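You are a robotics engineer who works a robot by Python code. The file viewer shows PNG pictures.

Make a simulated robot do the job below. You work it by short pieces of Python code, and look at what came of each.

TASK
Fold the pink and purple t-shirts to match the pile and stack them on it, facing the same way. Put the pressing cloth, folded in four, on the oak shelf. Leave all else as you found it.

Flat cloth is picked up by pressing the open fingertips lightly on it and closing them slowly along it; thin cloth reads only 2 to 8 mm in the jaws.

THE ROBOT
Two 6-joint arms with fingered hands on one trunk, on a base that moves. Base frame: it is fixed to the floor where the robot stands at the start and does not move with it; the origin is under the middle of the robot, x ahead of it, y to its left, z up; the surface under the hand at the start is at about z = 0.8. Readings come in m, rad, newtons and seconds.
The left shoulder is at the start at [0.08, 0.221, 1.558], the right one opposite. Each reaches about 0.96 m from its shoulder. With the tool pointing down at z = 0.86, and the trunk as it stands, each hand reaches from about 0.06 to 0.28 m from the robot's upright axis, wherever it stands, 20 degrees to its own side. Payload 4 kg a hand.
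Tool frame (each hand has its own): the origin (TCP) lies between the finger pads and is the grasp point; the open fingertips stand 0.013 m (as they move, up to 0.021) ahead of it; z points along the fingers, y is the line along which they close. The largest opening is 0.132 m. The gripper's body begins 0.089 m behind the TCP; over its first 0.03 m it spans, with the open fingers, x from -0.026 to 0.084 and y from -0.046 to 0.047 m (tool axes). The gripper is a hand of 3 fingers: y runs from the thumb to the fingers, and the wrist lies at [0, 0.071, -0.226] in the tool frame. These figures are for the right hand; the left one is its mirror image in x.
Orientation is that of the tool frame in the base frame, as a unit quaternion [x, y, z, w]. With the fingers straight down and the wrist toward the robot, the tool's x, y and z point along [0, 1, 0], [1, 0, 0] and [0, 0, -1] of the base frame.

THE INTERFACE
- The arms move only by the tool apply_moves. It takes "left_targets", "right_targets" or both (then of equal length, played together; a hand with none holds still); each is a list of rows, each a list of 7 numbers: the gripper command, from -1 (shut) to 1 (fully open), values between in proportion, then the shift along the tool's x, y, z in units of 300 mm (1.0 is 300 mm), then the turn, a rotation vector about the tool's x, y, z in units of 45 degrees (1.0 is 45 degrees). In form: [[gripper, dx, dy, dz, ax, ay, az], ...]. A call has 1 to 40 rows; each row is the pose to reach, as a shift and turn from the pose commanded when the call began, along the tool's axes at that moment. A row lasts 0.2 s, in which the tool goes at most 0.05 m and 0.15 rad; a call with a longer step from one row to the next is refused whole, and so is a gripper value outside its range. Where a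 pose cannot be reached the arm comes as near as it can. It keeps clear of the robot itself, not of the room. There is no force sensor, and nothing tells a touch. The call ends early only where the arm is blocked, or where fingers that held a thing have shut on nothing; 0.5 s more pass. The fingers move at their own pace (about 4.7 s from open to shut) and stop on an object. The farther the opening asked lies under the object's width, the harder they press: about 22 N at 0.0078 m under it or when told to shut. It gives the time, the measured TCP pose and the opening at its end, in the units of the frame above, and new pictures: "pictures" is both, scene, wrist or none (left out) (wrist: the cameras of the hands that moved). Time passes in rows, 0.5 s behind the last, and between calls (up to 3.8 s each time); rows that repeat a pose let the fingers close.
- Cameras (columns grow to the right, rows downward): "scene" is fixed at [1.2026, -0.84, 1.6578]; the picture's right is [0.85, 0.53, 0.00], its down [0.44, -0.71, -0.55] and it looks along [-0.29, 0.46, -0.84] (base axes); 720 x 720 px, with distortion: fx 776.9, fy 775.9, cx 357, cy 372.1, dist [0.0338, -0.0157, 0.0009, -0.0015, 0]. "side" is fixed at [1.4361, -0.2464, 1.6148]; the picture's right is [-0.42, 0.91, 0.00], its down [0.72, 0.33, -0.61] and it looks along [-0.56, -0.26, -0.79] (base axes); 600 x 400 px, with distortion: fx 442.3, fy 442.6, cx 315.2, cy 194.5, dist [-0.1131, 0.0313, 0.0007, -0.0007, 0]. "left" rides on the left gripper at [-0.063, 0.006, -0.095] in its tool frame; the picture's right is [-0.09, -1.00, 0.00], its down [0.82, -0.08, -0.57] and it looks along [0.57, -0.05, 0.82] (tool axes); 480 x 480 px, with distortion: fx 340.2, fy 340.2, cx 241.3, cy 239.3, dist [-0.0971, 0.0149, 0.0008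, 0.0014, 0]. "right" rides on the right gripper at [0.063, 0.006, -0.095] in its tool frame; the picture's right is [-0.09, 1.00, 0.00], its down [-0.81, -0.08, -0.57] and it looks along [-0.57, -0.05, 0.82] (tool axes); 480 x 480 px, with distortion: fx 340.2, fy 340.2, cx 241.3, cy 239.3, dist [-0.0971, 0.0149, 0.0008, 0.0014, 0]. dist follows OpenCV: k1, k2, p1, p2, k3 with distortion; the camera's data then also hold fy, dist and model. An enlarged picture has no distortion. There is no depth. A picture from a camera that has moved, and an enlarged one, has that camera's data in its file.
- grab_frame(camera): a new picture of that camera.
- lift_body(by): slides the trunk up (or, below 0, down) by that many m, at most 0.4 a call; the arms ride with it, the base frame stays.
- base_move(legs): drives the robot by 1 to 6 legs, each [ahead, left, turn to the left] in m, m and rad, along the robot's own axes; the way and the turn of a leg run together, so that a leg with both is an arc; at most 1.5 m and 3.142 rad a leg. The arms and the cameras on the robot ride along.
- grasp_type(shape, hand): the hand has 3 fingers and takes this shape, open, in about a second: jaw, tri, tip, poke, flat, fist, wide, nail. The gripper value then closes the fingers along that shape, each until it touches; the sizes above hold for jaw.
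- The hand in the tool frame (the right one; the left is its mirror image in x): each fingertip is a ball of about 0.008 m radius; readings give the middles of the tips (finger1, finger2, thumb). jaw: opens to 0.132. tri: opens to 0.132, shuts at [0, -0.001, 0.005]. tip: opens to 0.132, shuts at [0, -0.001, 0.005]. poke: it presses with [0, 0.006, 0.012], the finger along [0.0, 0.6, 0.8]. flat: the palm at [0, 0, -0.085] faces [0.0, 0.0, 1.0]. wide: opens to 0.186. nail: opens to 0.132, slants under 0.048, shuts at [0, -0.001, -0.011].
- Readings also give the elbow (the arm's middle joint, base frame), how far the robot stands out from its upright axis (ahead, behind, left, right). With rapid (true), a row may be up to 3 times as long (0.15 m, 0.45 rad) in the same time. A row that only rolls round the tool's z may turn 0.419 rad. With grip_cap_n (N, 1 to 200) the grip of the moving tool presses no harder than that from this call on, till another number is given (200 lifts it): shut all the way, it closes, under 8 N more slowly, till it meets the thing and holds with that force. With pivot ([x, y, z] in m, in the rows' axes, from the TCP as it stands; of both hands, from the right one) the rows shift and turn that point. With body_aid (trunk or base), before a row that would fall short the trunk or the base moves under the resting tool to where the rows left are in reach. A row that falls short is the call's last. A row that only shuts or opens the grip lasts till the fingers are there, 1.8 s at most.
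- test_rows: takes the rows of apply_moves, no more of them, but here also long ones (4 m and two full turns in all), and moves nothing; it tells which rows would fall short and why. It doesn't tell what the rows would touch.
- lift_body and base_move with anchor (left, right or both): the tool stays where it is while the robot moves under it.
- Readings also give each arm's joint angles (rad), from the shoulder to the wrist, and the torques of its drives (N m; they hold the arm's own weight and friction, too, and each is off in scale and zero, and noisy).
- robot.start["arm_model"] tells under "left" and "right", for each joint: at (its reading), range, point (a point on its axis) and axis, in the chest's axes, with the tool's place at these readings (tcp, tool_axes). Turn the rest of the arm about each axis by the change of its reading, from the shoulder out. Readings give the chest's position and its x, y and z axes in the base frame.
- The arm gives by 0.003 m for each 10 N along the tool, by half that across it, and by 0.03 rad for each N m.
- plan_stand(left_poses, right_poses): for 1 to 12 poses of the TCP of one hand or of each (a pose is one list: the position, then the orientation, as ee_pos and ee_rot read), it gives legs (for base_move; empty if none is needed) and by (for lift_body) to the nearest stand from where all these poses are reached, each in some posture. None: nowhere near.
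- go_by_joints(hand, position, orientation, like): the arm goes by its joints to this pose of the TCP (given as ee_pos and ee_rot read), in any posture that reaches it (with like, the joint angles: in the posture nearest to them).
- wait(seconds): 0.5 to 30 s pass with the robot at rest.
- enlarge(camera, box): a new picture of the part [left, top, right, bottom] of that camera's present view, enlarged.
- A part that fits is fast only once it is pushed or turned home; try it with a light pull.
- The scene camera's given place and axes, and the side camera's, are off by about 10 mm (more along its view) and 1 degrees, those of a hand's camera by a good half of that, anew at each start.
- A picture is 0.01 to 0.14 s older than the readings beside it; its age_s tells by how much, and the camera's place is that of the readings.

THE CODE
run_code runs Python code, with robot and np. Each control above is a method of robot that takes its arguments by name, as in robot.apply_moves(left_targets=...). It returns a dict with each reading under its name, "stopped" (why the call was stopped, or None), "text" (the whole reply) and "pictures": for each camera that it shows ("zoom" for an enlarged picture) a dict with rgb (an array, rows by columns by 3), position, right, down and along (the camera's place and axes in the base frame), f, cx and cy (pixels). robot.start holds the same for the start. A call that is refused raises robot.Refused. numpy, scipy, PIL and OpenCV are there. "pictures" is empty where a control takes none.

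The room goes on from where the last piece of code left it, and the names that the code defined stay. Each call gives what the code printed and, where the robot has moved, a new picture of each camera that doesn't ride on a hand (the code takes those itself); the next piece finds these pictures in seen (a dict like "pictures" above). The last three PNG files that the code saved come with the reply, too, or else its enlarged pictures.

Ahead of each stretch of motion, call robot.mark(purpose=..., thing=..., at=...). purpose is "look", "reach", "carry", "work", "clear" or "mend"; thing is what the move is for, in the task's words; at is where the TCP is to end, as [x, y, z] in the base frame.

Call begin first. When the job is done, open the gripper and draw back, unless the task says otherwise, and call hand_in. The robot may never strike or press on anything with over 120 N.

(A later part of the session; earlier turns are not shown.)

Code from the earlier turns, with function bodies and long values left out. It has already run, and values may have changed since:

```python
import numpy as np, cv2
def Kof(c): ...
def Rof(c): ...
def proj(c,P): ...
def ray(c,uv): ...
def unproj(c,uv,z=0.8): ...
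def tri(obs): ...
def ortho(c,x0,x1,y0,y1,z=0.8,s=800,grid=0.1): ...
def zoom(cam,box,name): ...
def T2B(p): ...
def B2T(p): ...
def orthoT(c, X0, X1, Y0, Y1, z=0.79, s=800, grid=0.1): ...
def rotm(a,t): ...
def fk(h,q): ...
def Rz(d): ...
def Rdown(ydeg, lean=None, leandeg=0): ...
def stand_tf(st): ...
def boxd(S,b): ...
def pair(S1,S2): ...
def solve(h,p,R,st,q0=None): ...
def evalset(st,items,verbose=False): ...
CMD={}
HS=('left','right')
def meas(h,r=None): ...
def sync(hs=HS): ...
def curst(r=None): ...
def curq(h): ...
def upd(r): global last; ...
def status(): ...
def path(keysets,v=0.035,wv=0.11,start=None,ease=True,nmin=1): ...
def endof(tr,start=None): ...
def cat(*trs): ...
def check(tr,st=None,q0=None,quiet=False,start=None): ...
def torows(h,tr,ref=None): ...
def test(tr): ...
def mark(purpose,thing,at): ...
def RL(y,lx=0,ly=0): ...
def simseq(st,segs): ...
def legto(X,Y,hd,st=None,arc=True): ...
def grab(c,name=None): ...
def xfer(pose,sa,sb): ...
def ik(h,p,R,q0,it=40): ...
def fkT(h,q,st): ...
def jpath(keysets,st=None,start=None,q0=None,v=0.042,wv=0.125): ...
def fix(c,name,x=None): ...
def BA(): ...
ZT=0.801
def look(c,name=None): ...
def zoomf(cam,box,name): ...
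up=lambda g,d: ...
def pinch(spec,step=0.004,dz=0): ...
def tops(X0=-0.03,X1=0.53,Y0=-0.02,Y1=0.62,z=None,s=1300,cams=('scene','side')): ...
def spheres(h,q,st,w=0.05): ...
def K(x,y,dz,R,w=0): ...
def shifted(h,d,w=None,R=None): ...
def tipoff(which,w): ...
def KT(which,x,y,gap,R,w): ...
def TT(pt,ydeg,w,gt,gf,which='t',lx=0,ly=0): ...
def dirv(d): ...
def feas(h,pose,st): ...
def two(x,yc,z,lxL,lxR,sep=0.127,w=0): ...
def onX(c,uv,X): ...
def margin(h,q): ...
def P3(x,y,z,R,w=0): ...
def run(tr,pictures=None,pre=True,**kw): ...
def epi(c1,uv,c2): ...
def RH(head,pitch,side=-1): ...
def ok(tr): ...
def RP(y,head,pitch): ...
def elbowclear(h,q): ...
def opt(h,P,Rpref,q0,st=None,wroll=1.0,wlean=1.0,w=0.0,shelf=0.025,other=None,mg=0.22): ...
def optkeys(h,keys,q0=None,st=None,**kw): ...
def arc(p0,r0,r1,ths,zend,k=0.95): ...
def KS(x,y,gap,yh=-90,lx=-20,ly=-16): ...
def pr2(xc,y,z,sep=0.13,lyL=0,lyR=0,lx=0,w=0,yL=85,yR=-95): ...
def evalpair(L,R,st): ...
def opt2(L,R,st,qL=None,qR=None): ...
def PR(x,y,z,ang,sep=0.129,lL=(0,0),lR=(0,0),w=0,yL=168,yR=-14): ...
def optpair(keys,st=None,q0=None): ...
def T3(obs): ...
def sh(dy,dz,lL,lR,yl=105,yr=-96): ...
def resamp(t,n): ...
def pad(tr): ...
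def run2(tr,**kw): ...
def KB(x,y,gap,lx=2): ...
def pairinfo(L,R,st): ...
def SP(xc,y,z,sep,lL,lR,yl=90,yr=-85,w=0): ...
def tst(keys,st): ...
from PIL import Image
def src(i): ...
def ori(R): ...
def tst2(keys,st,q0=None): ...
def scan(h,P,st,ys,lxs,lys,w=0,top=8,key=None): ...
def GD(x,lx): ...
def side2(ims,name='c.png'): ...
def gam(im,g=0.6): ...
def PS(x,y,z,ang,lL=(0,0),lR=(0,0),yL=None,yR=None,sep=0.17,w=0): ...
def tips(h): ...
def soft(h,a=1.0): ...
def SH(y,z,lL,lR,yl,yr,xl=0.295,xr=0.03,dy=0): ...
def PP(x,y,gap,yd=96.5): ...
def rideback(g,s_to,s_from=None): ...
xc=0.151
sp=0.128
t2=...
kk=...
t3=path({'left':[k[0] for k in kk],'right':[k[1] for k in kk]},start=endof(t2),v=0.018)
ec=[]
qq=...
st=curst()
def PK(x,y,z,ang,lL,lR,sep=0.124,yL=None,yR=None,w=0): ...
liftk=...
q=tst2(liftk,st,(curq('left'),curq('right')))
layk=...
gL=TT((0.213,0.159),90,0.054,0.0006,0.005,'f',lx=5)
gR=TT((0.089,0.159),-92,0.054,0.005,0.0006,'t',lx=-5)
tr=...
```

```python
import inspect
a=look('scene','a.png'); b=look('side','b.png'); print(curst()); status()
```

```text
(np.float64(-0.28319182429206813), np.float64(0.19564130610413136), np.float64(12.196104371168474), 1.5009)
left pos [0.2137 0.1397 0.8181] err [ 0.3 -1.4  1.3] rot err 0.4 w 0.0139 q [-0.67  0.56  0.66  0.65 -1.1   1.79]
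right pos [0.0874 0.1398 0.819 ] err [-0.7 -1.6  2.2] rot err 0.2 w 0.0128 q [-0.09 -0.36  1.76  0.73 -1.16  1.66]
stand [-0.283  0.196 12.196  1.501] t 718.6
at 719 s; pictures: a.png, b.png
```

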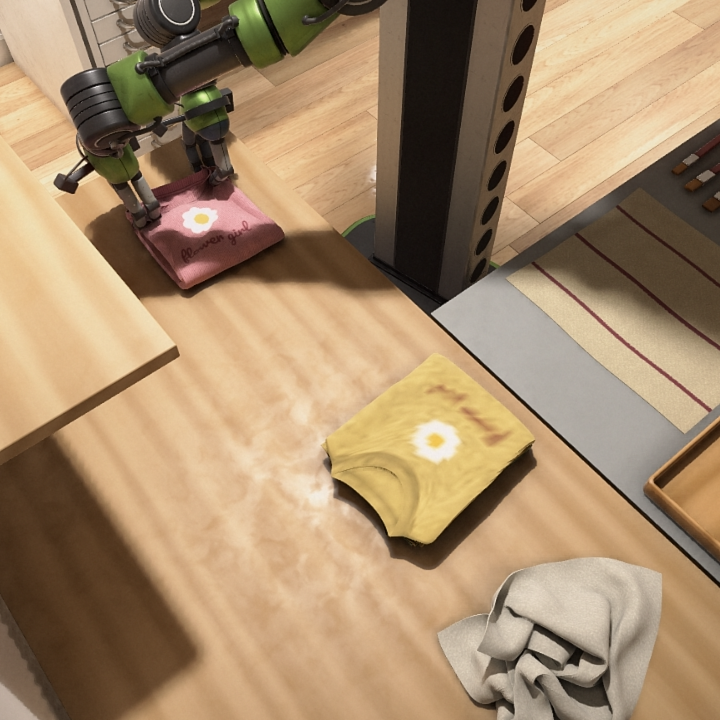

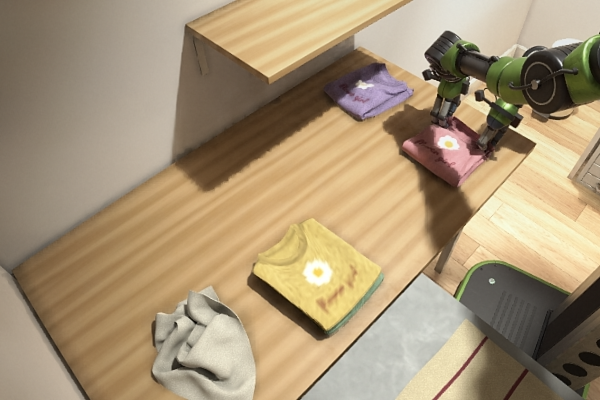

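```python
st=curst()
q=tst2(liftk[:4],st,(curq('left'),curq('right')))
for s2 in [(-0.283,0.196,22,1.37),(-0.283,0.196,30,1.37),(-0.283,0.196,36,1.37)]:
    pre=PK(0.06,0.697,1.045,3,(-28,6),(-34,-12))
    rb=tuple(rideback(g,s2,st) for g in pre)
    print([ (g[0].round(3),ori(g[1])) for g in rb])
    tst2([pre,PK(0.15,0.70,0.955,3,(-15,4),(-18,-8)),PK(0.21,0.703,0.864,3,(-5,3),(-7,-5))],s2,q)
```

```text
[-0.283, 0.196, 12.196, 1.501]
    ((90, 4, 12), (-94, -9, -1), '')
    ((90, -2, 24), (-91, -12, 3), '')
    ((93, -16, 29), (-86, -22, 0), '')
    ((131, -29, 15), (-52, -35, -14), '')
    [ 0.44  0.04  2.15  1.16 -1.6   2.04] [-0.93  0.19  2.09  0.22 -1.61  1.86]
[(array([0.147, 0.692, 1.176]), (171, -27, 12)), (array([0.133, 0.569, 1.176]), (-17, -36, -7))]
[-0.283, 0.196, 22.0, 1.37]
    ((-180, -28, 7), (-19, -41, -24), '')
    ((180, -15, 4), (-6, -18, -13), '')
    ((179, -5, 3), (-7, -13, -14), '')
    [ 0.32  0.44  1.34  0.55 -1.21  2.4 ] [-0.61  1.05  0.25  0.57 -1.38  0.86]
[(array([0.212, 0.628, 1.176]), (163, -25, 15)), (array([0.181, 0.508, 1.176]), (-25, -36, -1))]
[-0.283, 0.196, 30.0, 1.37]
    ((-180, -28, 7), (-20, -42, -26), '')
    ((180, -15, 4), (-11, -22, -13), '')
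    ((179, -5, 3), (-5, -6, -13), '')
    [ 0.15  0.53  1.2   0.55 -1.15  2.4 ] [-0.45  0.89  0.56  0.64 -1.6   0.93]
[(array([0.255, 0.574, 1.176]), (157, -24, 18)), (array([0.211, 0.458, 1.176]), (-31, -36, 3))]
[-0.283, 0.196, 36.0, 1.37]
    ((-180, -28, 7), (-21, -43, -28), '')
    ((180, -15, 4), (-13, -23, -16), '')
    ((179, -5, 3), (-5, -6, -13), '')
    [ 0.02  0.6   1.08  0.55 -1.1   2.38] [-0.35  0.75  0.82  0.65 -1.7   1.  ]
at 719 s; pictures: none, as the robot has not moved
```

```python
ks=optpair(liftk[:3]); tr=path(ks,v=0.032)
if ok(tr):
    mark('carry','pink t-shirt',(0.21,0.64,0.864)); run(tr); status()
    a=zoomf('scene',[40,0,400,360],'a.png'); b=zoomf('side',[340,0,600,260],'b.png')
```

```text
dev ['0/7', '0/2', '0/0'] [-0.02  0.11  1.82  1.23 -1.65  1.71] [-0.76 -0.12  2.24  0.16 -1.38  2.37]
n 13 err 0.000(1,left) shelf 0.073(8,left) pair 0.014(0,) wall 0.314(0,left) table 0.031(0,left) lim 0.322(12,r2) dq 0.149(1,left)
left pos [0.2114 0.3398 1.06  ] err [ 0.4 -1.   0. ] rot err 0.4 w 0.0109 q [-0.02  0.11  1.83  1.23 -1.67  1.72]
right pos [0.0884 0.3191 1.061 ] err [-0.5 -0.2  1. ] rot err 0.6 w 0.0122 q [-0.78 -0.11  2.24  0.15 -1.4   2.39]
stand [-0.283  0.196 12.196  1.501] t 722.9
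at 723 s; pictures: scene, side, a.png, b.png
```

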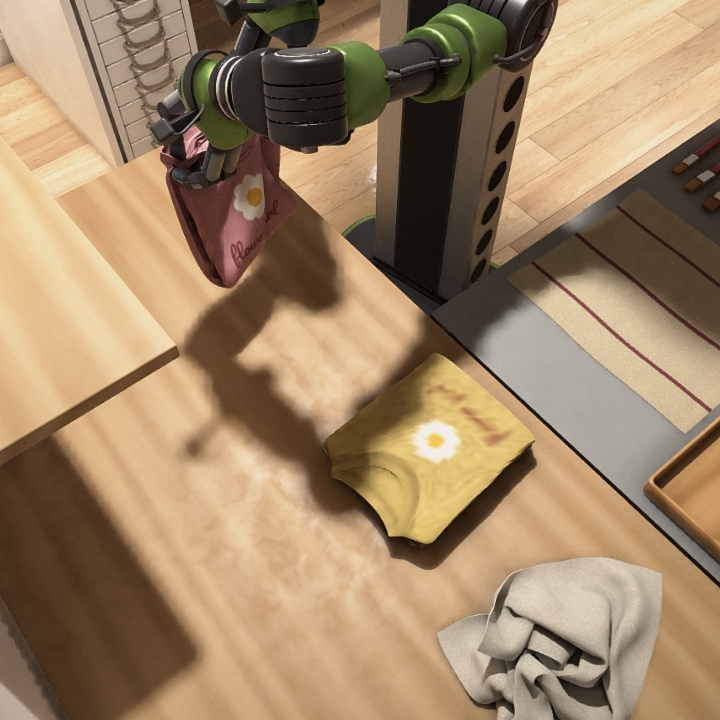

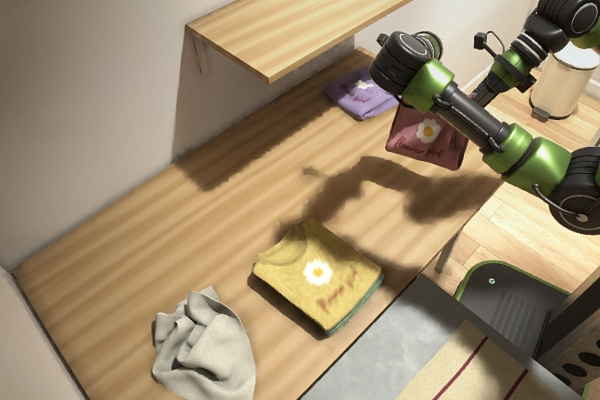

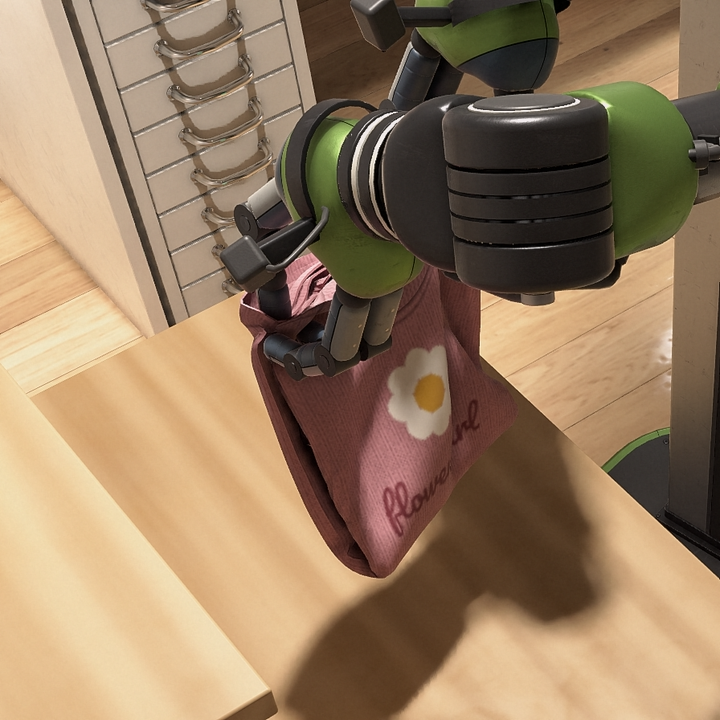

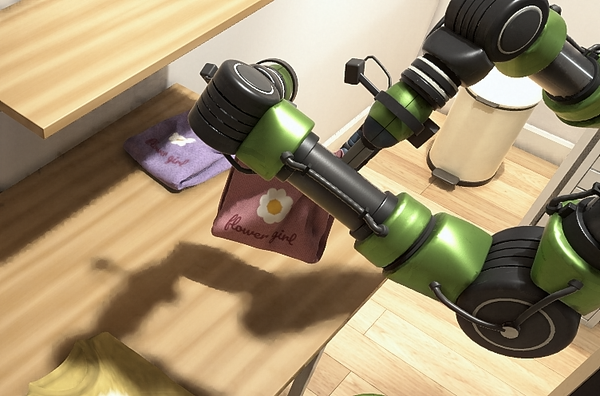

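```python
print(T3([(a,(380,576)),(b,(212,233))]),T3([(a,(517,421)),(b,(320,263))]))
st=curst(); s2=(st[0],st[1],28,1.501)
pre=PK(0.06,0.697,1.17,3,(-28,6),(-34,-12))
rb=tuple(rideback(g,s2,st) for g in pre); print([(g[0].round(3),ori(g[1])) for g in rb])
ks=optpair([PK(0.165,0.45,1.13,-48,(-25,20),(-31,-6)),rb]); print([ori(k[1]) for h in ks for k in ks[h]])
tr=path(ks,v=0.035); print(ok(tr))
```

```text
([0.2171, 0.4013, 0.9016], [0.0007, 0.0007]) ([0.0637, 0.3345, 0.8926], [0.0055, 0.0055])
[(array([0.197, 0.645, 1.17 ]), (165, -26, 14)), (array([0.17 , 0.524, 1.17 ]), (-23, -36, -3))]
dev ['0/0', '0/13'] [ 0.55  0.23  2.04  0.99 -1.5   2.48] [-0.91  0.51  1.71  0.11 -1.79  1.44]
[(126, -26, 21), (165, -26, 14), (-57, -31, -7), (-35, -44, -12)]
n 13 err 0.000(12,right) shelf 0.097(0,left) pair 0.039(0,) wall 0.355(0,left) table 0.249(0,left) lim 0.215(10,r4) dq 0.088(5,right)
True
at 724 s; pictures: scene, side
```

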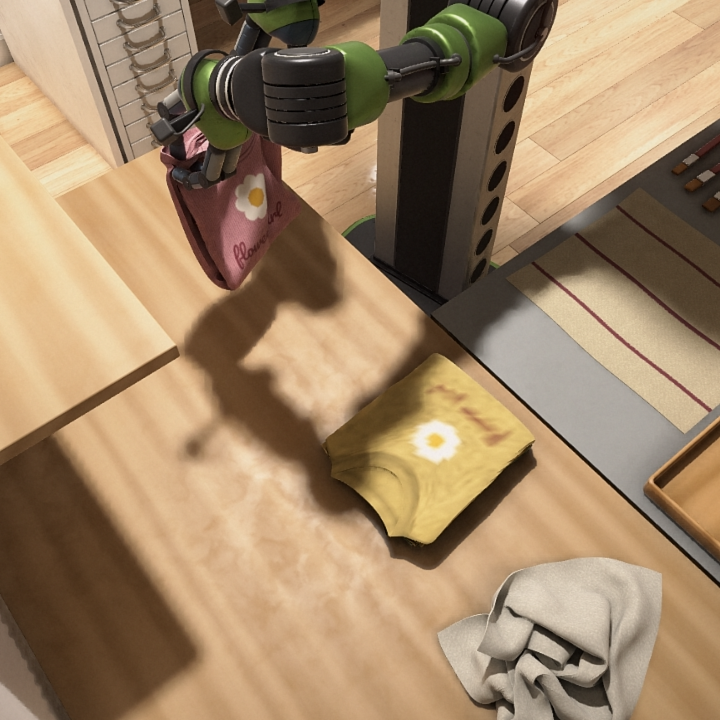

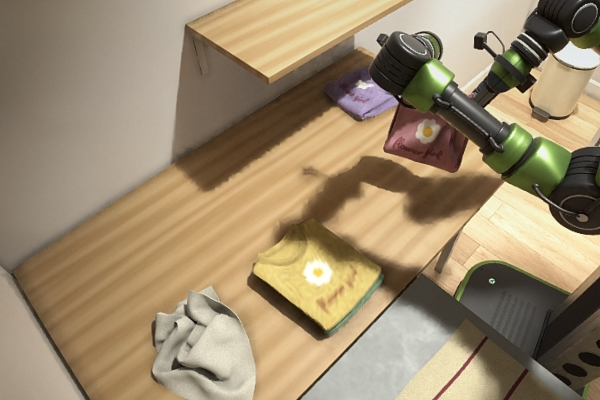

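```python
q,_=check(tr,quiet=True); q=(q['left'],q['right'])
for cz in (1.44,1.41,1.38):
  for hd in (28,33):
    tst2([PK(0.08,0.697,1.03,3,(-24,6),(-30,-12)),PK(0.15,0.70,0.955,3,(-15,4),(-18,-8)),PK(0.21,0.703,0.864,3,(-5,3),(-7,-5))],(st[0],st[1],hd,cz),q)
```

```text
[-0.283, 0.196, 28.0, 1.44]
    ((-180, -24, 6), (-9, -32, -15), '')
    ((180, -15, 4), (-5, -18, -13), '')
    ((179, -5, 3), (-8, -16, -15), '')
    [ 0.19  0.51  1.02  0.61 -0.99  2.27] [-0.53  0.94  0.25  0.56 -1.22  0.82]
[-0.283, 0.196, 33.0, 1.44]
    ((-180, -24, 6), (-11, -33, -16), '')
    ((180, -15, 4), (-5, -18, -13), '')
    ((179, -5, 3), (-5, -9, -14), '')
    [ 0.08  0.58  0.9   0.62 -0.94  2.25] [-0.42  0.94  0.25  0.62 -1.34  0.79]
[-0.283, 0.196, 28.0, 1.41]
    ((-180, -24, 6), (-13, -34, -19), '')
    ((180, -15, 4), (-5, -18, -13), '')
    ((179, -5, 3), (-6, -11, -14), '')
    [ 0.19  0.5   1.12  0.58 -1.07  2.33] [-0.51  0.99  0.25  0.6  -1.35  0.82]
[-0.283, 0.196, 33.0, 1.41]
    ((-180, -24, 6), (-14, -35, -20), '')
    ((180, -15, 4), (-5, -18, -13), '')
    ((179, -5, 3), (-5, -6, -14), '')
    [ 0.08  0.57  1.01  0.58 -1.03  2.32] [-0.4   0.89  0.44  0.64 -1.51  0.86]
[-0.283, 0.196, 28.0, 1.38]
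    ((-180, -24, 6), (-17, -36, -22), '')
    ((180, -15, 4), (-8, -20, -13), '')
    ((179, -5, 3), (-5, -6, -14), '')
    [ 0.19  0.5   1.21  0.56 -1.15  2.38] [-0.49  1.    0.31  0.63 -1.48  0.85]
[-0.283, 0.196, 33.0, 1.38]
    ((-180, -24, 6), (-18, -37, -24), '')
    ((180, -15, 4), (-11, -22, -13), '')
    ((179, -5, 3), (-5, -6, -13), '')
    [ 0.08  0.56  1.11  0.56 -1.1   2.38] [-0.4   0.83  0.65  0.64 -1.63  0.95]
at 724 s; pictures: none, as the robot has not moved
```

```python
st=curst(); s2=(st[0],st[1],32,1.501)
pre=PK(0.078,0.695,1.125,2,(-24,6),(-31,-14),yR=-9)
rb=tuple(rideback(g,s2,st) for g in pre); print([(g[0].round(3),ori(g[1])) for g in rb])
ks=optpair([PK(0.18,0.43,1.10,-52,(-21,21),(-28,-4)),rb]); print([ori(k[1]) for h in ks for k in ks[h]])
tr=path(ks,v=0.035)
if ok(tr):
    run(tr); upd(robot.base_move(legs=[legto(st[0],st[1],32)])); upd(robot.lift_body(by=-0.081)); sync()
    for h in HS: CMD[h]=(CMD[h][0],CMD[h][1],0)
    status(); print(ori(CMD['left'][1]),ori(CMD['right'][1]))
    a=zoomf('scene',[260,180,620,580],'a.png'); b=zoomf('side',[220,130,460,370],'b.png')
```

```text
[(array([0.245, 0.602, 1.125]), (159, -21, 14)), (array([0.207, 0.484, 1.125]), (-34, -34, -3))]
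dev ['0/0', '0/3'] [ 0.39  0.25  1.89  0.91 -1.43  2.41] [-0.78  0.49  1.65  0.23 -1.79  1.48]
[(122, -22, 22), (159, -21, 14), (-61, -28, -4), (-37, -36, -5)]
n 12 err 0.000(11,right) shelf 0.085(11,left) pair 0.037(11,) wall 0.339(11,left) table 0.248(0,left) lim 0.219(11,r4) dq 0.096(4,right)
left pos [0.0749 0.7568 1.045 ] err [0. 0. 0.] rot err 0.0 w 0.0107 q [ 0.4   0.25  1.91  0.9  -1.44  2.42]
right pos [0.078  0.6336 1.0436] err [0. 0. 0.] rot err 0.0 w 0.0086 q [-0.78  0.49  1.65  0.23 -1.79  1.49]
stand [-0.284  0.19  32.02   1.42 ] t 730.2
(179, -24, 6) (-17, -33, -18)
at 731 s; pictures: scene, side, a.png, b.png
```

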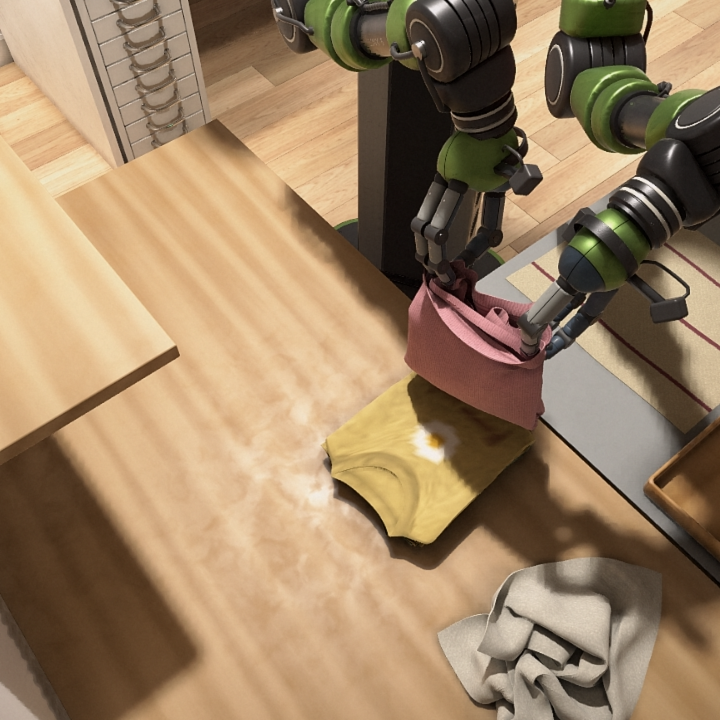

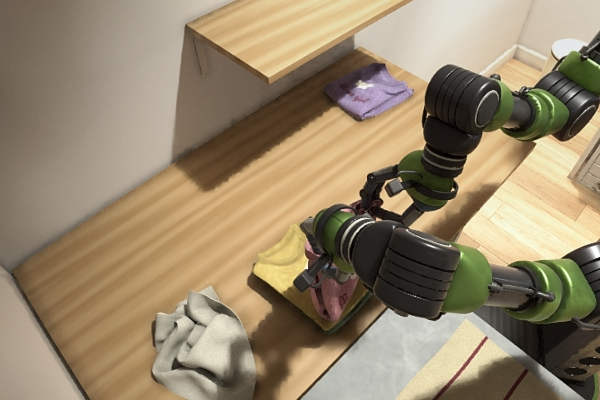

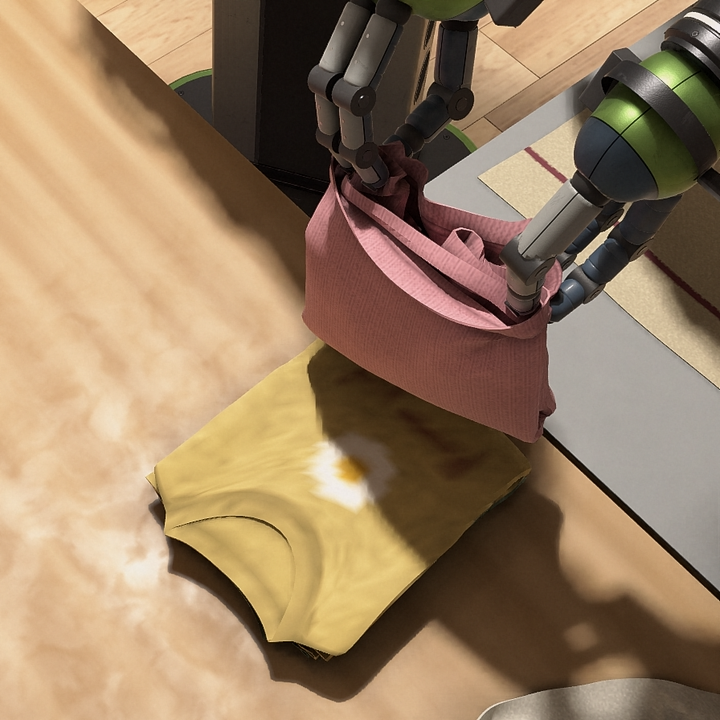

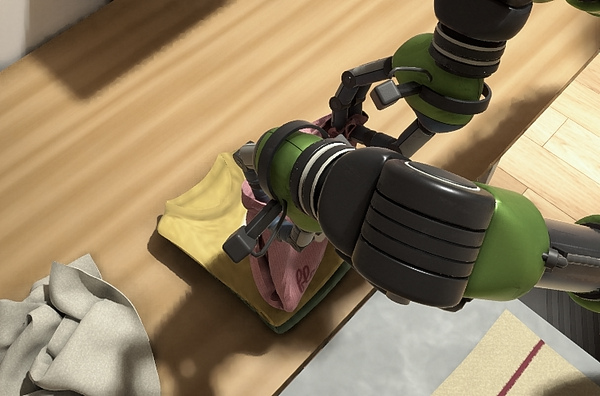

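```python
print('left bottom',T3([(a,(538,441)),(b,(290,312))]))
for z in (0.87,0.88,0.89): print(z,B2T(unproj(a,np.array([[538,441],[304,322]]),z)).round(3).tolist())
print('yellow',B2T(unproj(a,np.array([[530,470],[345,653],[155,472]]),0.83)).round(3).tolist(),T3([(a,(531,470)),(b,(275,326))]))
l=look('left'); r=look('right'); side2([Image.fromarray(x['rgb']) for x in (l,r)])
```

```text
left bottom ([0.0336, 0.7655, 0.8571], [0.004, 0.004])
0.87 [[0.042, 0.773, 0.87], [0.098, 0.608, 0.87]]
0.88 [[0.047, 0.776, 0.88], [0.103, 0.613, 0.88]]
0.89 [[0.053, 0.778, 0.89], [0.108, 0.617, 0.89]]
yellow [[0.04, 0.775, 0.83], [0.222, 0.792, 0.83], [0.236, 0.617, 0.83]] ([0.0408, 0.7765, 0.8326], [0.0008, 0.0008])
at 731 s; pictures: c.png
```

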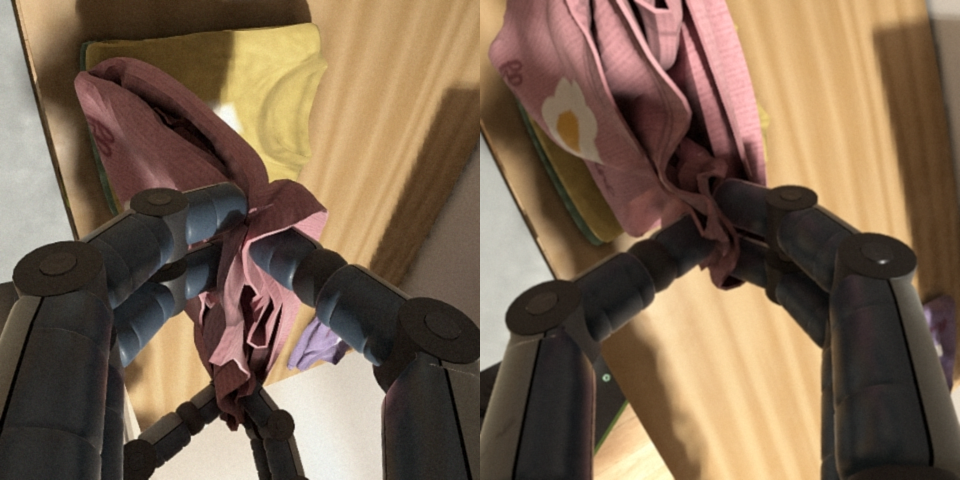

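```python
for z in (0.86,0.875,0.89): print(z,B2T(unproj(r,np.array([[152,236],[190,215]]),z)).round(3).tolist(),B2T(unproj(l,np.array([[80,78],[120,60]]),z)).round(3).tolist())
print('yellow in r',B2T(unproj(r,np.array([[125,243]]),0.825)).round(3).tolist(),'in l',B2T(unproj(l,np.array([[88,43]]),0.832)).round(3).tolist())
print(T3([(a,(304,322)),(r,(152,236))]),T3([(a,(538,441)),(l,(100,66))]))
zr=zoomf('right',[60,60,340,340],'a.png'); z2=zoomf('scene',[395,240,505,350],'b.png')
```

```text
0.86 [[0.073, 0.61, 0.86], [0.112, 0.613, 0.86]] [[0.029, 0.764, 0.86], [0.057, 0.774, 0.86]]
0.875 [[0.072, 0.613, 0.875], [0.108, 0.616, 0.875]] [[0.029, 0.768, 0.875], [0.056, 0.777, 0.875]]
0.89 [[0.07, 0.616, 0.89], [0.104, 0.619, 0.89]] [[0.029, 0.772, 0.89], [0.054, 0.781, 0.89]]
yellow in r [[0.052, 0.608, 0.825]] in l [[0.038, 0.78, 0.832]]
([0.0795, 0.5985, 0.835], [0.0071, 0.0071]) ([0.0428, 0.7736, 0.872], [0.0, 0.0])
at 731 s; pictures: a.png, b.png
```

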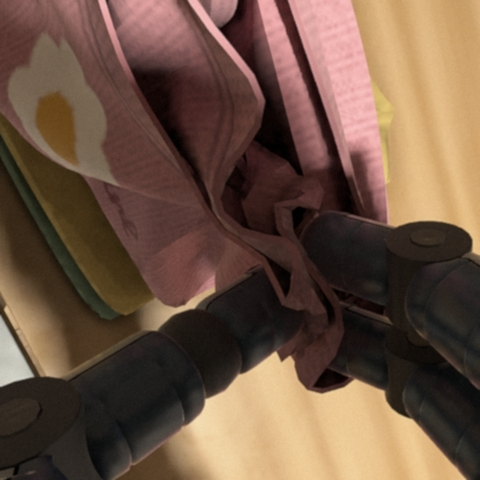

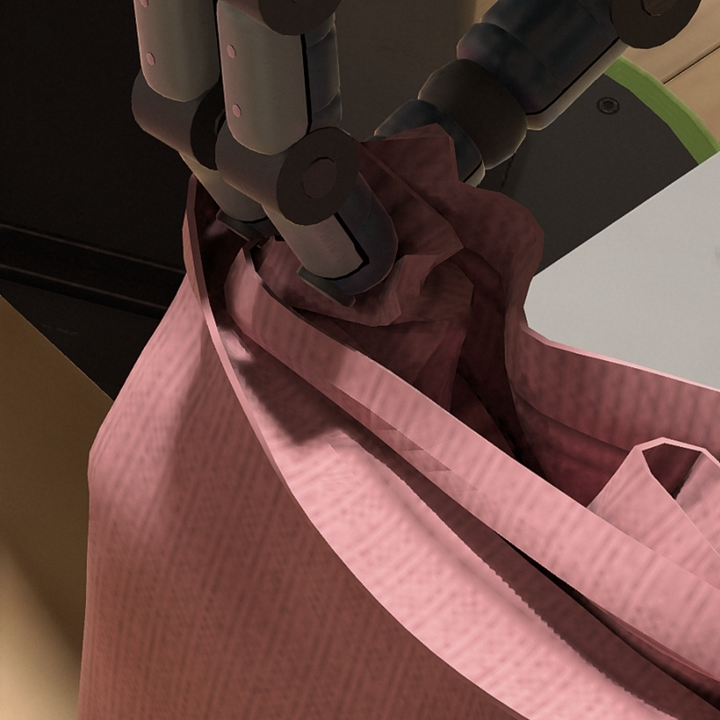

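```python
keys=[PK(0.066,0.696,1.012,-11,(-22,5),(-30,-15),yL=172,yR=-14),PK(0.122,0.698,0.976,-6,(-17,4),(-23,-13),yL=175,yR=-10),PK(0.174,0.701,0.921,0,(-9,3),(-13,-12),yL=177,yR=-6),PK(0.204,0.703,0.880,3,(-2,3),(-8,-12),yL=179,yR=-4)]
ks=optpair(keys); print([ori(k[1]) for h in ks for k in ks[h]])
tr=path(ks,v=0.024)
if ok(tr):
    mark('carry','pink t-shirt',(0.213,0.642,0.864)); run(tr); status()
    l=look('left'); r=look('right'); side2([Image.fromarray(x['rgb']) for x in (l,r)])
    a=zoomf('scene',[290,300,570,580],'a.png'); b=zoomf('side',[220,170,420,370],'b.png')
```

```text
dev ['0/0', '0/0', '0/1', '0/2'] [ 0.11  0.58  1.02  0.54 -1.08  2.35] [-0.44  0.86  0.53  0.62 -1.51  0.9 ]
[(172, -22, 5), (175, -17, 4), (177, -9, 3), (179, -2, 3), (-19, -31, -17), (-13, -23, -14), (-8, -13, -14), (-5, -8, -14)]
n 13 err 0.000(11,right) shelf 0.064(12,right) pair 0.025(12,) wall 0.291(12,left) table 0.087(12,right) lim 0.241(0,r4) dq 0.172(11,right)
left pos [0.1999 0.7641 0.8793] err [-0.8 -0.9 -0.7] rot err 0.2 w 0.0107 q [ 0.1   0.55  1.08  0.53 -1.1   2.36]
right pos [0.2074 0.6408 0.8799] err [ 0.1 -0.3 -0.1] rot err 0.3 w 0.0086 q [-0.44  0.8   0.66  0.61 -1.55  0.94]
stand [-0.284  0.19  32.02   1.42 ] t 733.7
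at 734 s; pictures: scene, side, c.png, a.png, b.png
```

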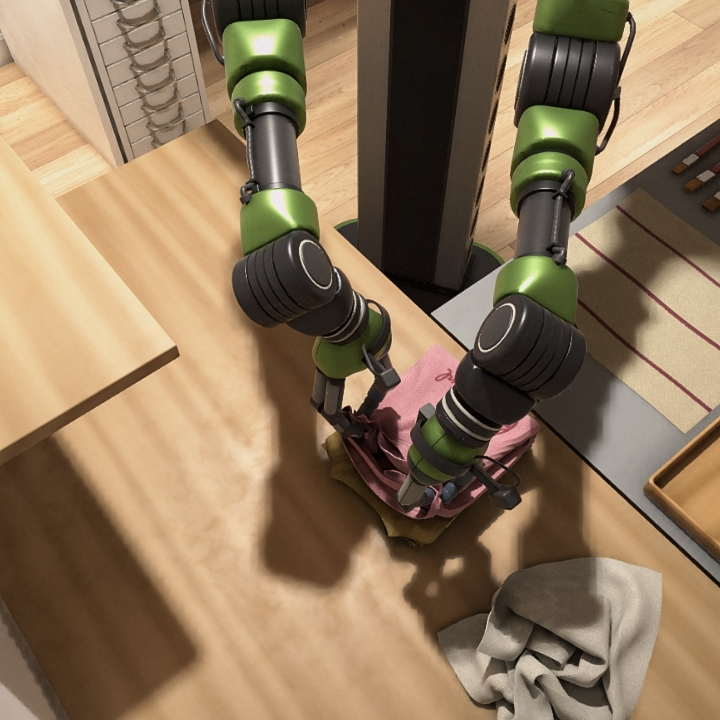

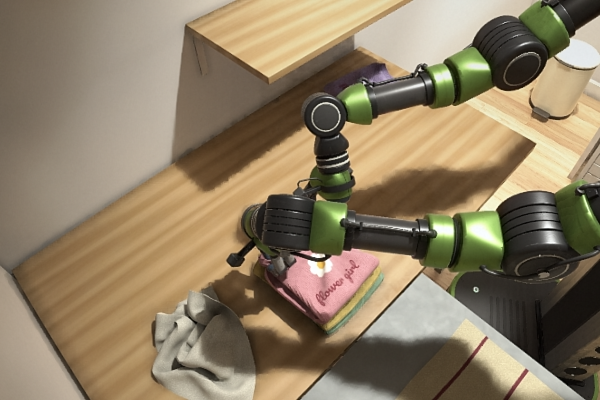

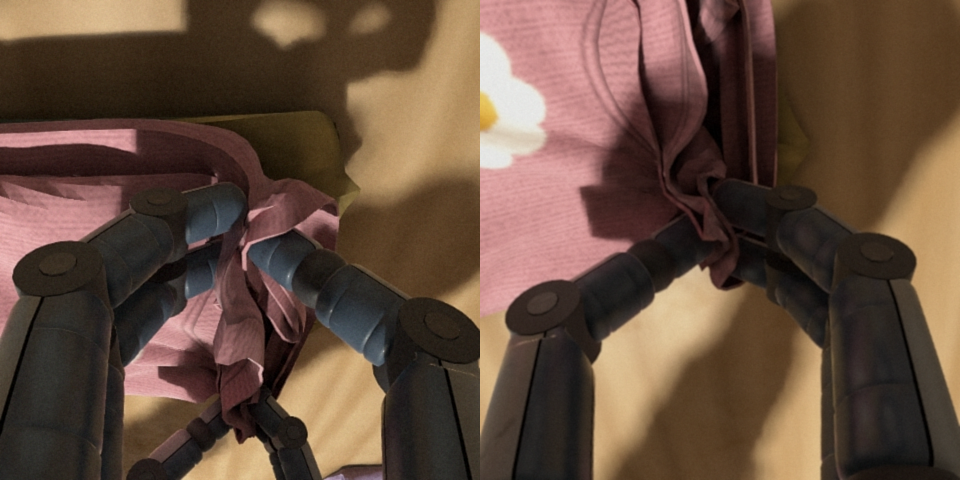

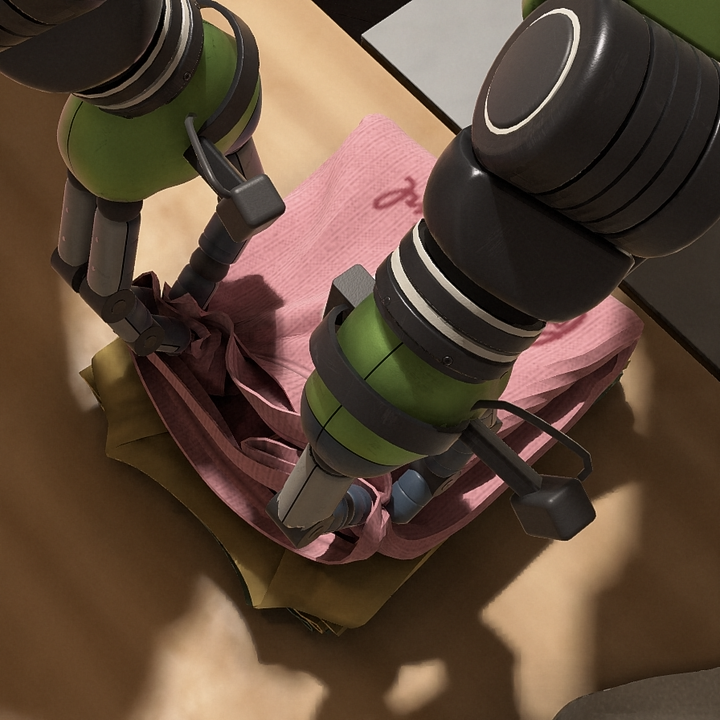

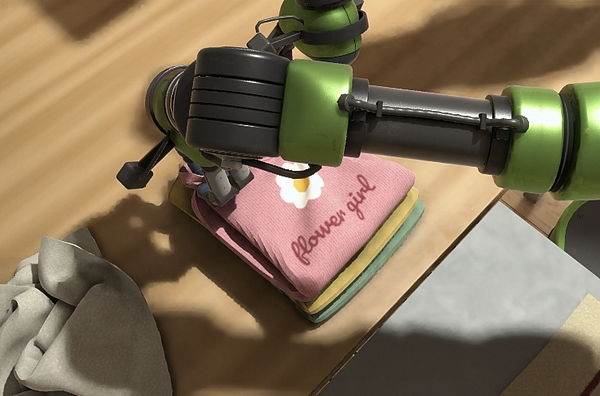

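```python
k1=optpair([PK(0.213,0.704,0.864,3,(8,3),(-4,-12),yL=180,yR=-2)]); print([ori(k[1]) for h in k1 for k in k1[h]])
t1=path(k1,v=0.015,wv=0.06); e=endof(t1); d=np.r_[dirv(3),0]
t2=path({h:[(e[h][0]+d*0.013+np.array([0,0,0.001]),e[h][1],0.028)] for h in HS},start=e,nmin=7,ease=False)
q,_=check(cat(t1,t2),quiet=True)
k3=optpair([PK(0.250,0.706,0.865,3,(4,3),(-8,-12),yL=180,yR=-2,w=0.028),PK(0.272,0.707,0.870,3,(0,3),(-12,-12),yL=180,yR=-2,w=0.03),PK(0.272,0.707,0.895,3,(-4,3),(-14,-12),yL=180,yR=-2,w=0.04),PK(0.235,0.70,0.94,3,(-10,3),(-18,-12),yL=180,yR=-2,w=0.05)],q0=q); print([ori(k[1]) for h in k3 for k in k3[h]])
t3=path(k3,start=endof(t2),v=0.018)
print(ok(cat(t1,t2,t3)))
```

```text
dev ['0/5'] [ 0.06  0.76  0.69  0.4  -1.04  2.41] [-0.42  0.97  0.25  0.64 -1.37  0.76]
[(180, 8, 3), (-5, -8, -16)]
dev ['0/8', '0/9', '0/4', '0/2'] [ 0.1   0.57  1.17  0.59 -1.09  2.41] [-0.45  0.76  0.89  0.46 -1.66  0.99]
[(180, 4, 3), (-180, 0, 3), (-180, -4, 3), (-180, -10, 3), (-6, -15, -18), (-7, -19, -19), (-5, -17, -16), (-4, -18, -15)]
n 22 err 0.032(21,right) shelf 0.034(17,right) pair 0.003(21,) wall 0.287(16,left) table 0.065(14,right) lim 0.000(17,r2) dq 0.274(16,left)
False
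at 734 s; pictures: scene, side
```

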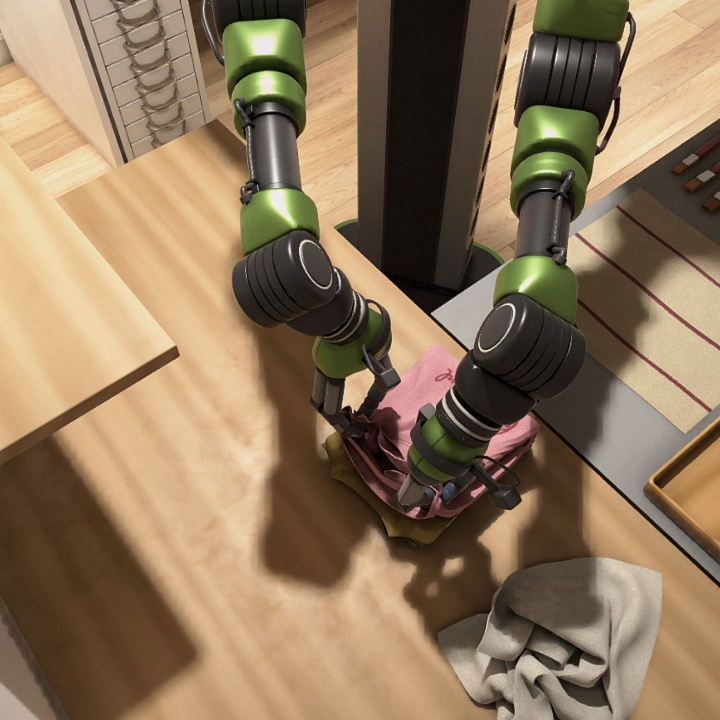

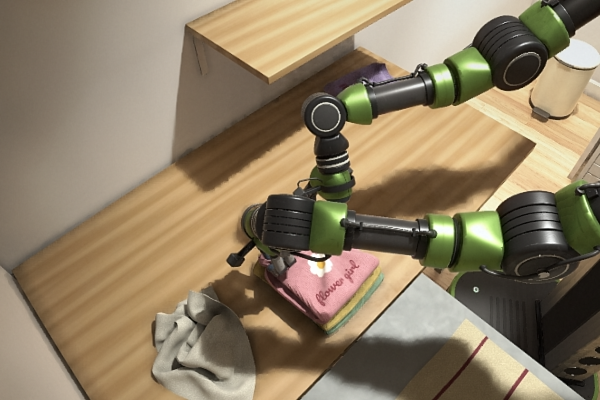

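```python
r_=upd(robot.lift_body(by=-0.055,anchor='both')); sync()
for h in HS: CMD[h]=(CMD[h][0],CMD[h][1],0)
status()
k1=optpair([PK(0.213,0.704,0.864,3,(8,3),(-2,-12),yL=180,yR=-2)]); print([ori(k[1]) for h in k1 for k in k1[h]])
t1=path(k1,v=0.015,wv=0.06); e=endof(t1); d=np.r_[dirv(3),0]
t2=path({h:[(e[h][0]+d*0.013+np.array([0,0,0.001]),e[h][1],0.028)] for h in HS},start=e,nmin=7,ease=False)
q,_=check(cat(t1,t2),quiet=True)
k3=optpair([PK(0.250,0.706,0.865,3,(6,3),(-5,-12),yL=180,yR=-2,w=0.028),PK(0.272,0.707,0.870,3,(3,3),(-9,-13),yL=180,yR=-2,w=0.03),PK(0.272,0.707,0.895,3,(-4,3),(-12,-13),yL=180,yR=-2,w=0.04),PK(0.235,0.70,0.94,3,(-12,3),(-19,-13),yL=180,yR=-4,w=0.05)],q0=q); print([ori(k[1]) for h in k3 for k in k3[h]])
t3=path(k3,start=endof(t2),v=0.018)
print(ok(cat(t1,t2,t3)))
```

```text
left pos [0.2008 0.7647 0.8799] err [0. 0. 0.] rot err 0.0 w 0.0107 q [ 0.1   0.56  1.23  0.5  -1.24  2.44]
right pos [0.2077 0.6411 0.8803] err [0. 0. 0.] rot err 0.0 w 0.0086 q [-0.44  0.76  0.89  0.62 -1.71  1.05]
stand [-0.284  0.19  32.02   1.365] t 735.4
dev ['0/2'] [ 0.06  0.72  0.92  0.37 -1.22  2.49] [-0.4   0.95  0.44  0.68 -1.62  0.86]
[(180, 8, 3), (-2, -2, -14)]
dev ['0/4', '0/4', '0/2', '0/1'] [ 0.11  0.58  1.32  0.59 -1.19  2.48] [-0.45  0.76  1.05  0.47 -1.77  1.09]
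[(180, 6, 3), (180, 3, 3), (-180, -4, 3), (-180, -12, 3), (-4, -8, -15), (-4, -14, -14), (-4, -14, -15), (-6, -19, -15)]
n 22 err 0.002(11,right) shelf 0.019(14,right) pair 0.024(0,) wall 0.281(14,right) table 0.070(14,right) lim 0.177(14,r2) dq 0.206(16,right)
False
at 735 s; pictures: scene, side
```

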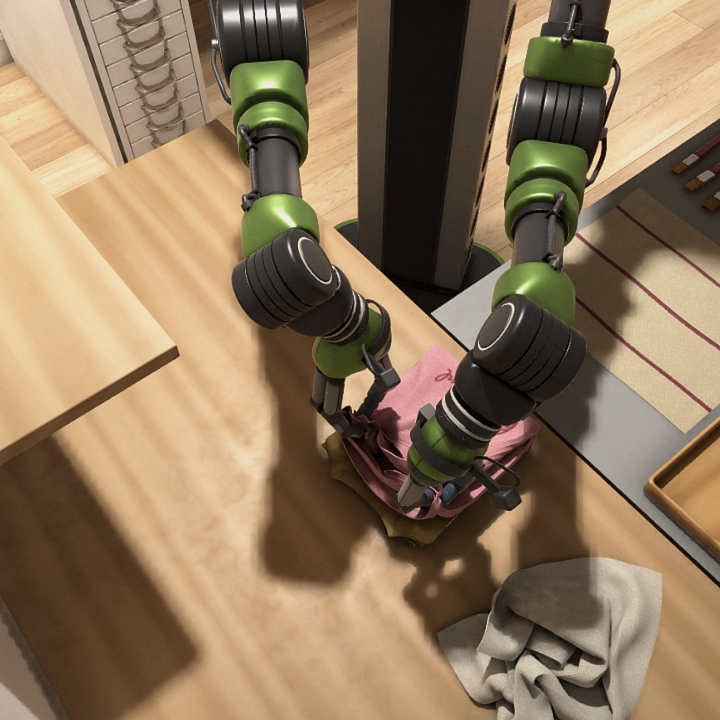

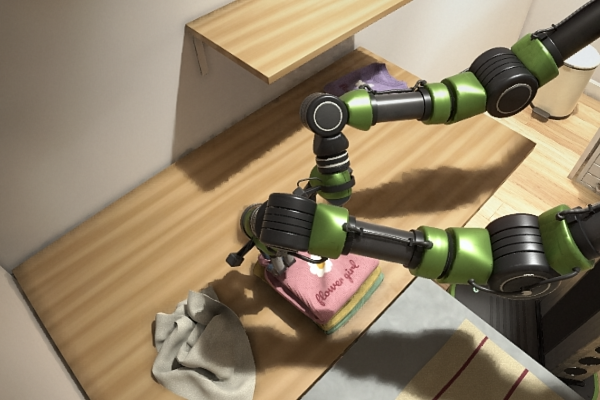

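```python
k1=optpair([PK(0.213,0.704,0.864,3,(8,3),(-6,-14),yL=180,yR=-2)])
t1=path(k1,v=0.015,wv=0.06); e=endof(t1); d=np.r_[dirv(3),0]
t2=path({h:[(e[h][0]+d*0.013+np.array([0,0,0.001]),e[h][1],0.028)] for h in HS},start=e,nmin=7,ease=False)
q,_=check(cat(t1,t2),quiet=True)
k3=optpair([PK(0.250,0.706,0.865,3,(6,3),(-11,-15),yL=180,yR=-4,w=0.028),PK(0.270,0.707,0.870,3,(2,3),(-16,-15),yL=180,yR=-4,w=0.03),PK(0.270,0.707,0.895,3,(-4,3),(-16,-15),yL=180,yR=-4,w=0.04),PK(0.235,0.70,0.94,3,(-12,3),(-20,-15),yL=180,yR=-6,w=0.05)],q0=q)
t3=path(k3,start=endof(t2),v=0.018)
if ok(cat(t1,t2,t3)):
    run(t1); mark('clear','pink t-shirt',tuple(k3['right'][-1][0])); run(cat(t2,t3)); status()
    l=look('left'); r=look('right'); side2([Image.fromarray(x['rgb']) for x in (l,r)])
    a=zoomf('scene',[290,300,570,580],'a.png'); b=zoomf('side',[220,170,420,370],'b.png')
```

```text
dev ['0/0'] [ 0.06  0.72  0.92  0.37 -1.22  2.49] [-0.42  0.88  0.6   0.63 -1.63  0.92]
dev ['0/0', '0/0', '0/0', '0/0'] [ 0.11  0.58  1.32  0.59 -1.19  2.48] [-0.45  0.74  1.1   0.47 -1.75  1.12]
n 22 err 0.000(11,right) shelf 0.029(14,right) pair 0.024(1,) wall 0.287(15,left) table 0.067(14,right) lim 0.260(21,r4) dq 0.161(16,left)
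left pos [0.2324 0.7615 0.9396] err [ 0.6 -0.4 -0.4] rot err 0.3 w 0.0483 q [ 0.1   0.56  1.36  0.58 -1.21  2.49]
right pos [0.2379 0.6374 0.9394] err [-0.3 -0.7 -0.6] rot err 0.2 w 0.0498 q [-0.45  0.71  1.15  0.48 -1.77  1.13]
stand [-0.284  0.19  32.02   1.365] t 740.9
at 741 s; pictures: scene, side, c.png, a.png, b.png
```

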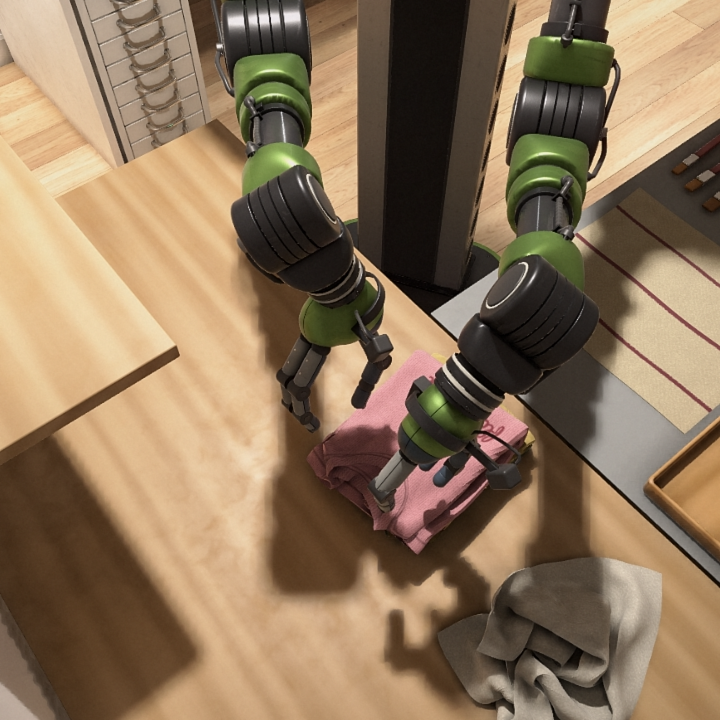

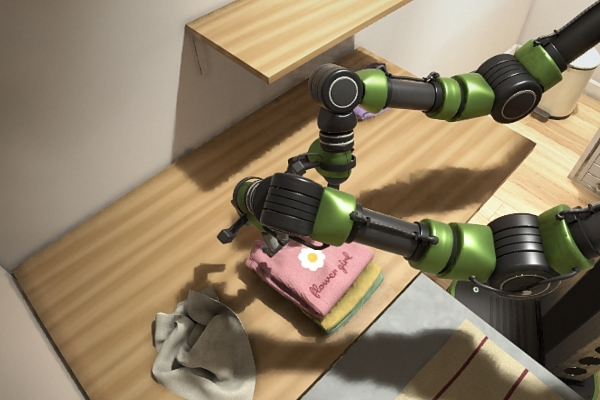

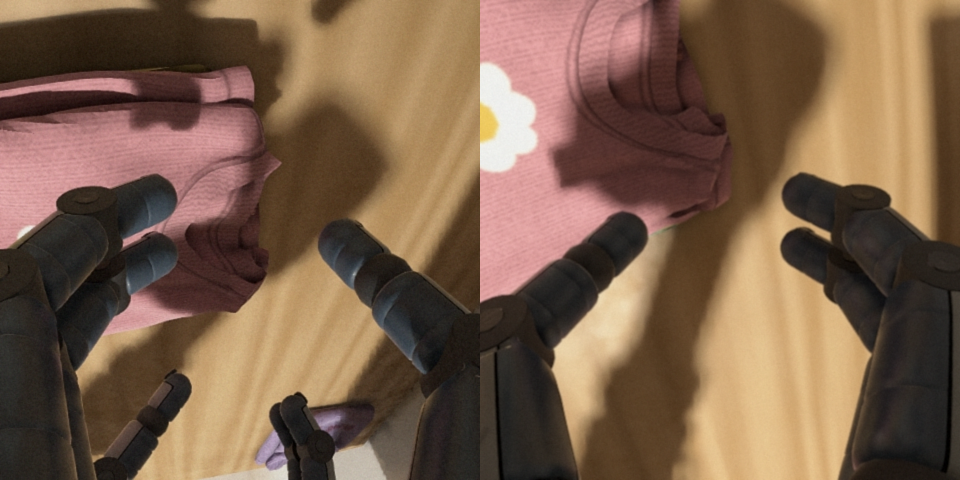

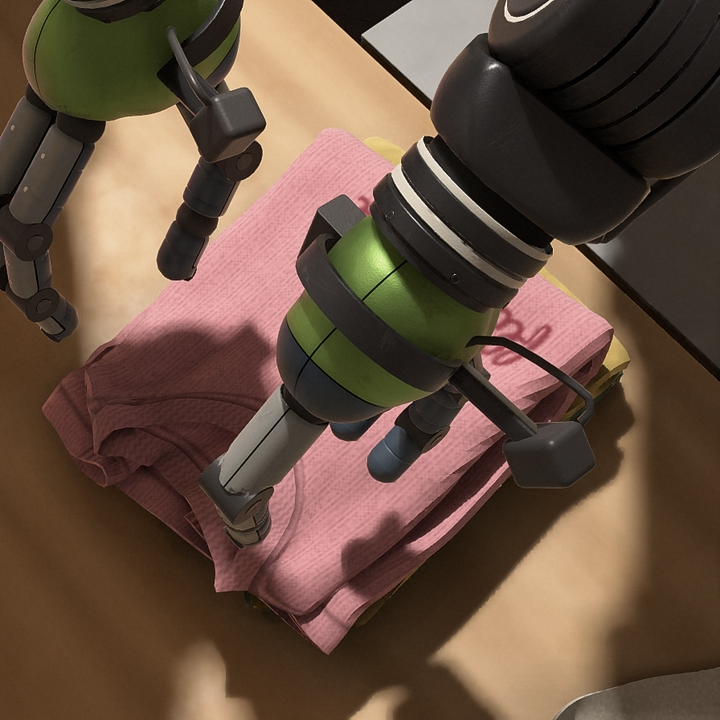

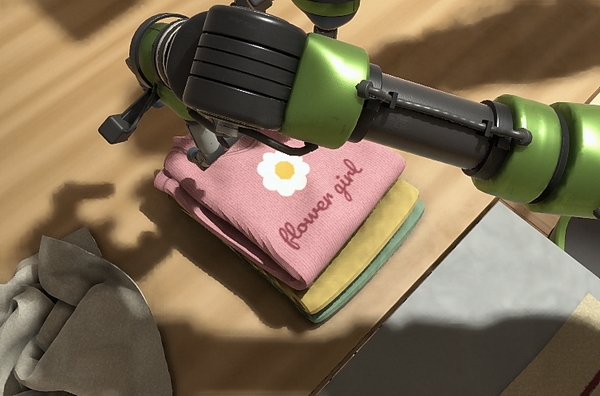

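```python
print('fold L',T3([(a,(612,330)),(b,(305,287))]),'fold R',T3([(a,(330,129)),(b,(405,160))]))
print('hem L',T3([(a,(330,654)),(b,(155,181))]),T3([(a,(330,654)),(l,(247,66))]))
print('neck L',T3([(a,(217,592)),(l,(281,162))]),'hem R',T3([(a,(42,405)),(r,(248,203))]),T3([(a,(105,486)),(r,(244,113))]))
print('yellow L',T3([(a,(629,362)),(b,(308,306))]), 'yellow R', T3([(a,(372,138)),(b,(417,188))]))
print('top',T3([(b,(287,171)),(r,(3,118))]))
side2([orthoT(x,0,0.32,0.56,0.84,0.85,1800,0.05) for x in (a,b)],'a.png')
```

```text
fold L ([0.0531, 0.7698, 0.8663], [0.0025, 0.0025]) fold R ([0.0761, 0.6015, 0.8607], [0.0004, 0.0004])
hem L ([0.2468, 0.7944, 0.8461], [0.0017, 0.0017]) ([0.2466, 0.7975, 0.8445], [0.0017, 0.0017])
neck L ([0.2695, 0.7491, 0.855], [0.0017, 0.0017]) hem R ([0.2707, 0.6247, 0.8436], [0.0001, 0.0001]) ([0.2765, 0.6799, 0.8576], [0.0001, 0.0001])
yellow L ([0.0452, 0.7767, 0.8416], [0.0006, 0.0006]) yellow R ([0.0526, 0.608, 0.8396], [0.0003, 0.0003])
top ([0.1528, 0.7016, 0.867], [0.0044, 0.0044])
at 741 s; pictures: a.png
```

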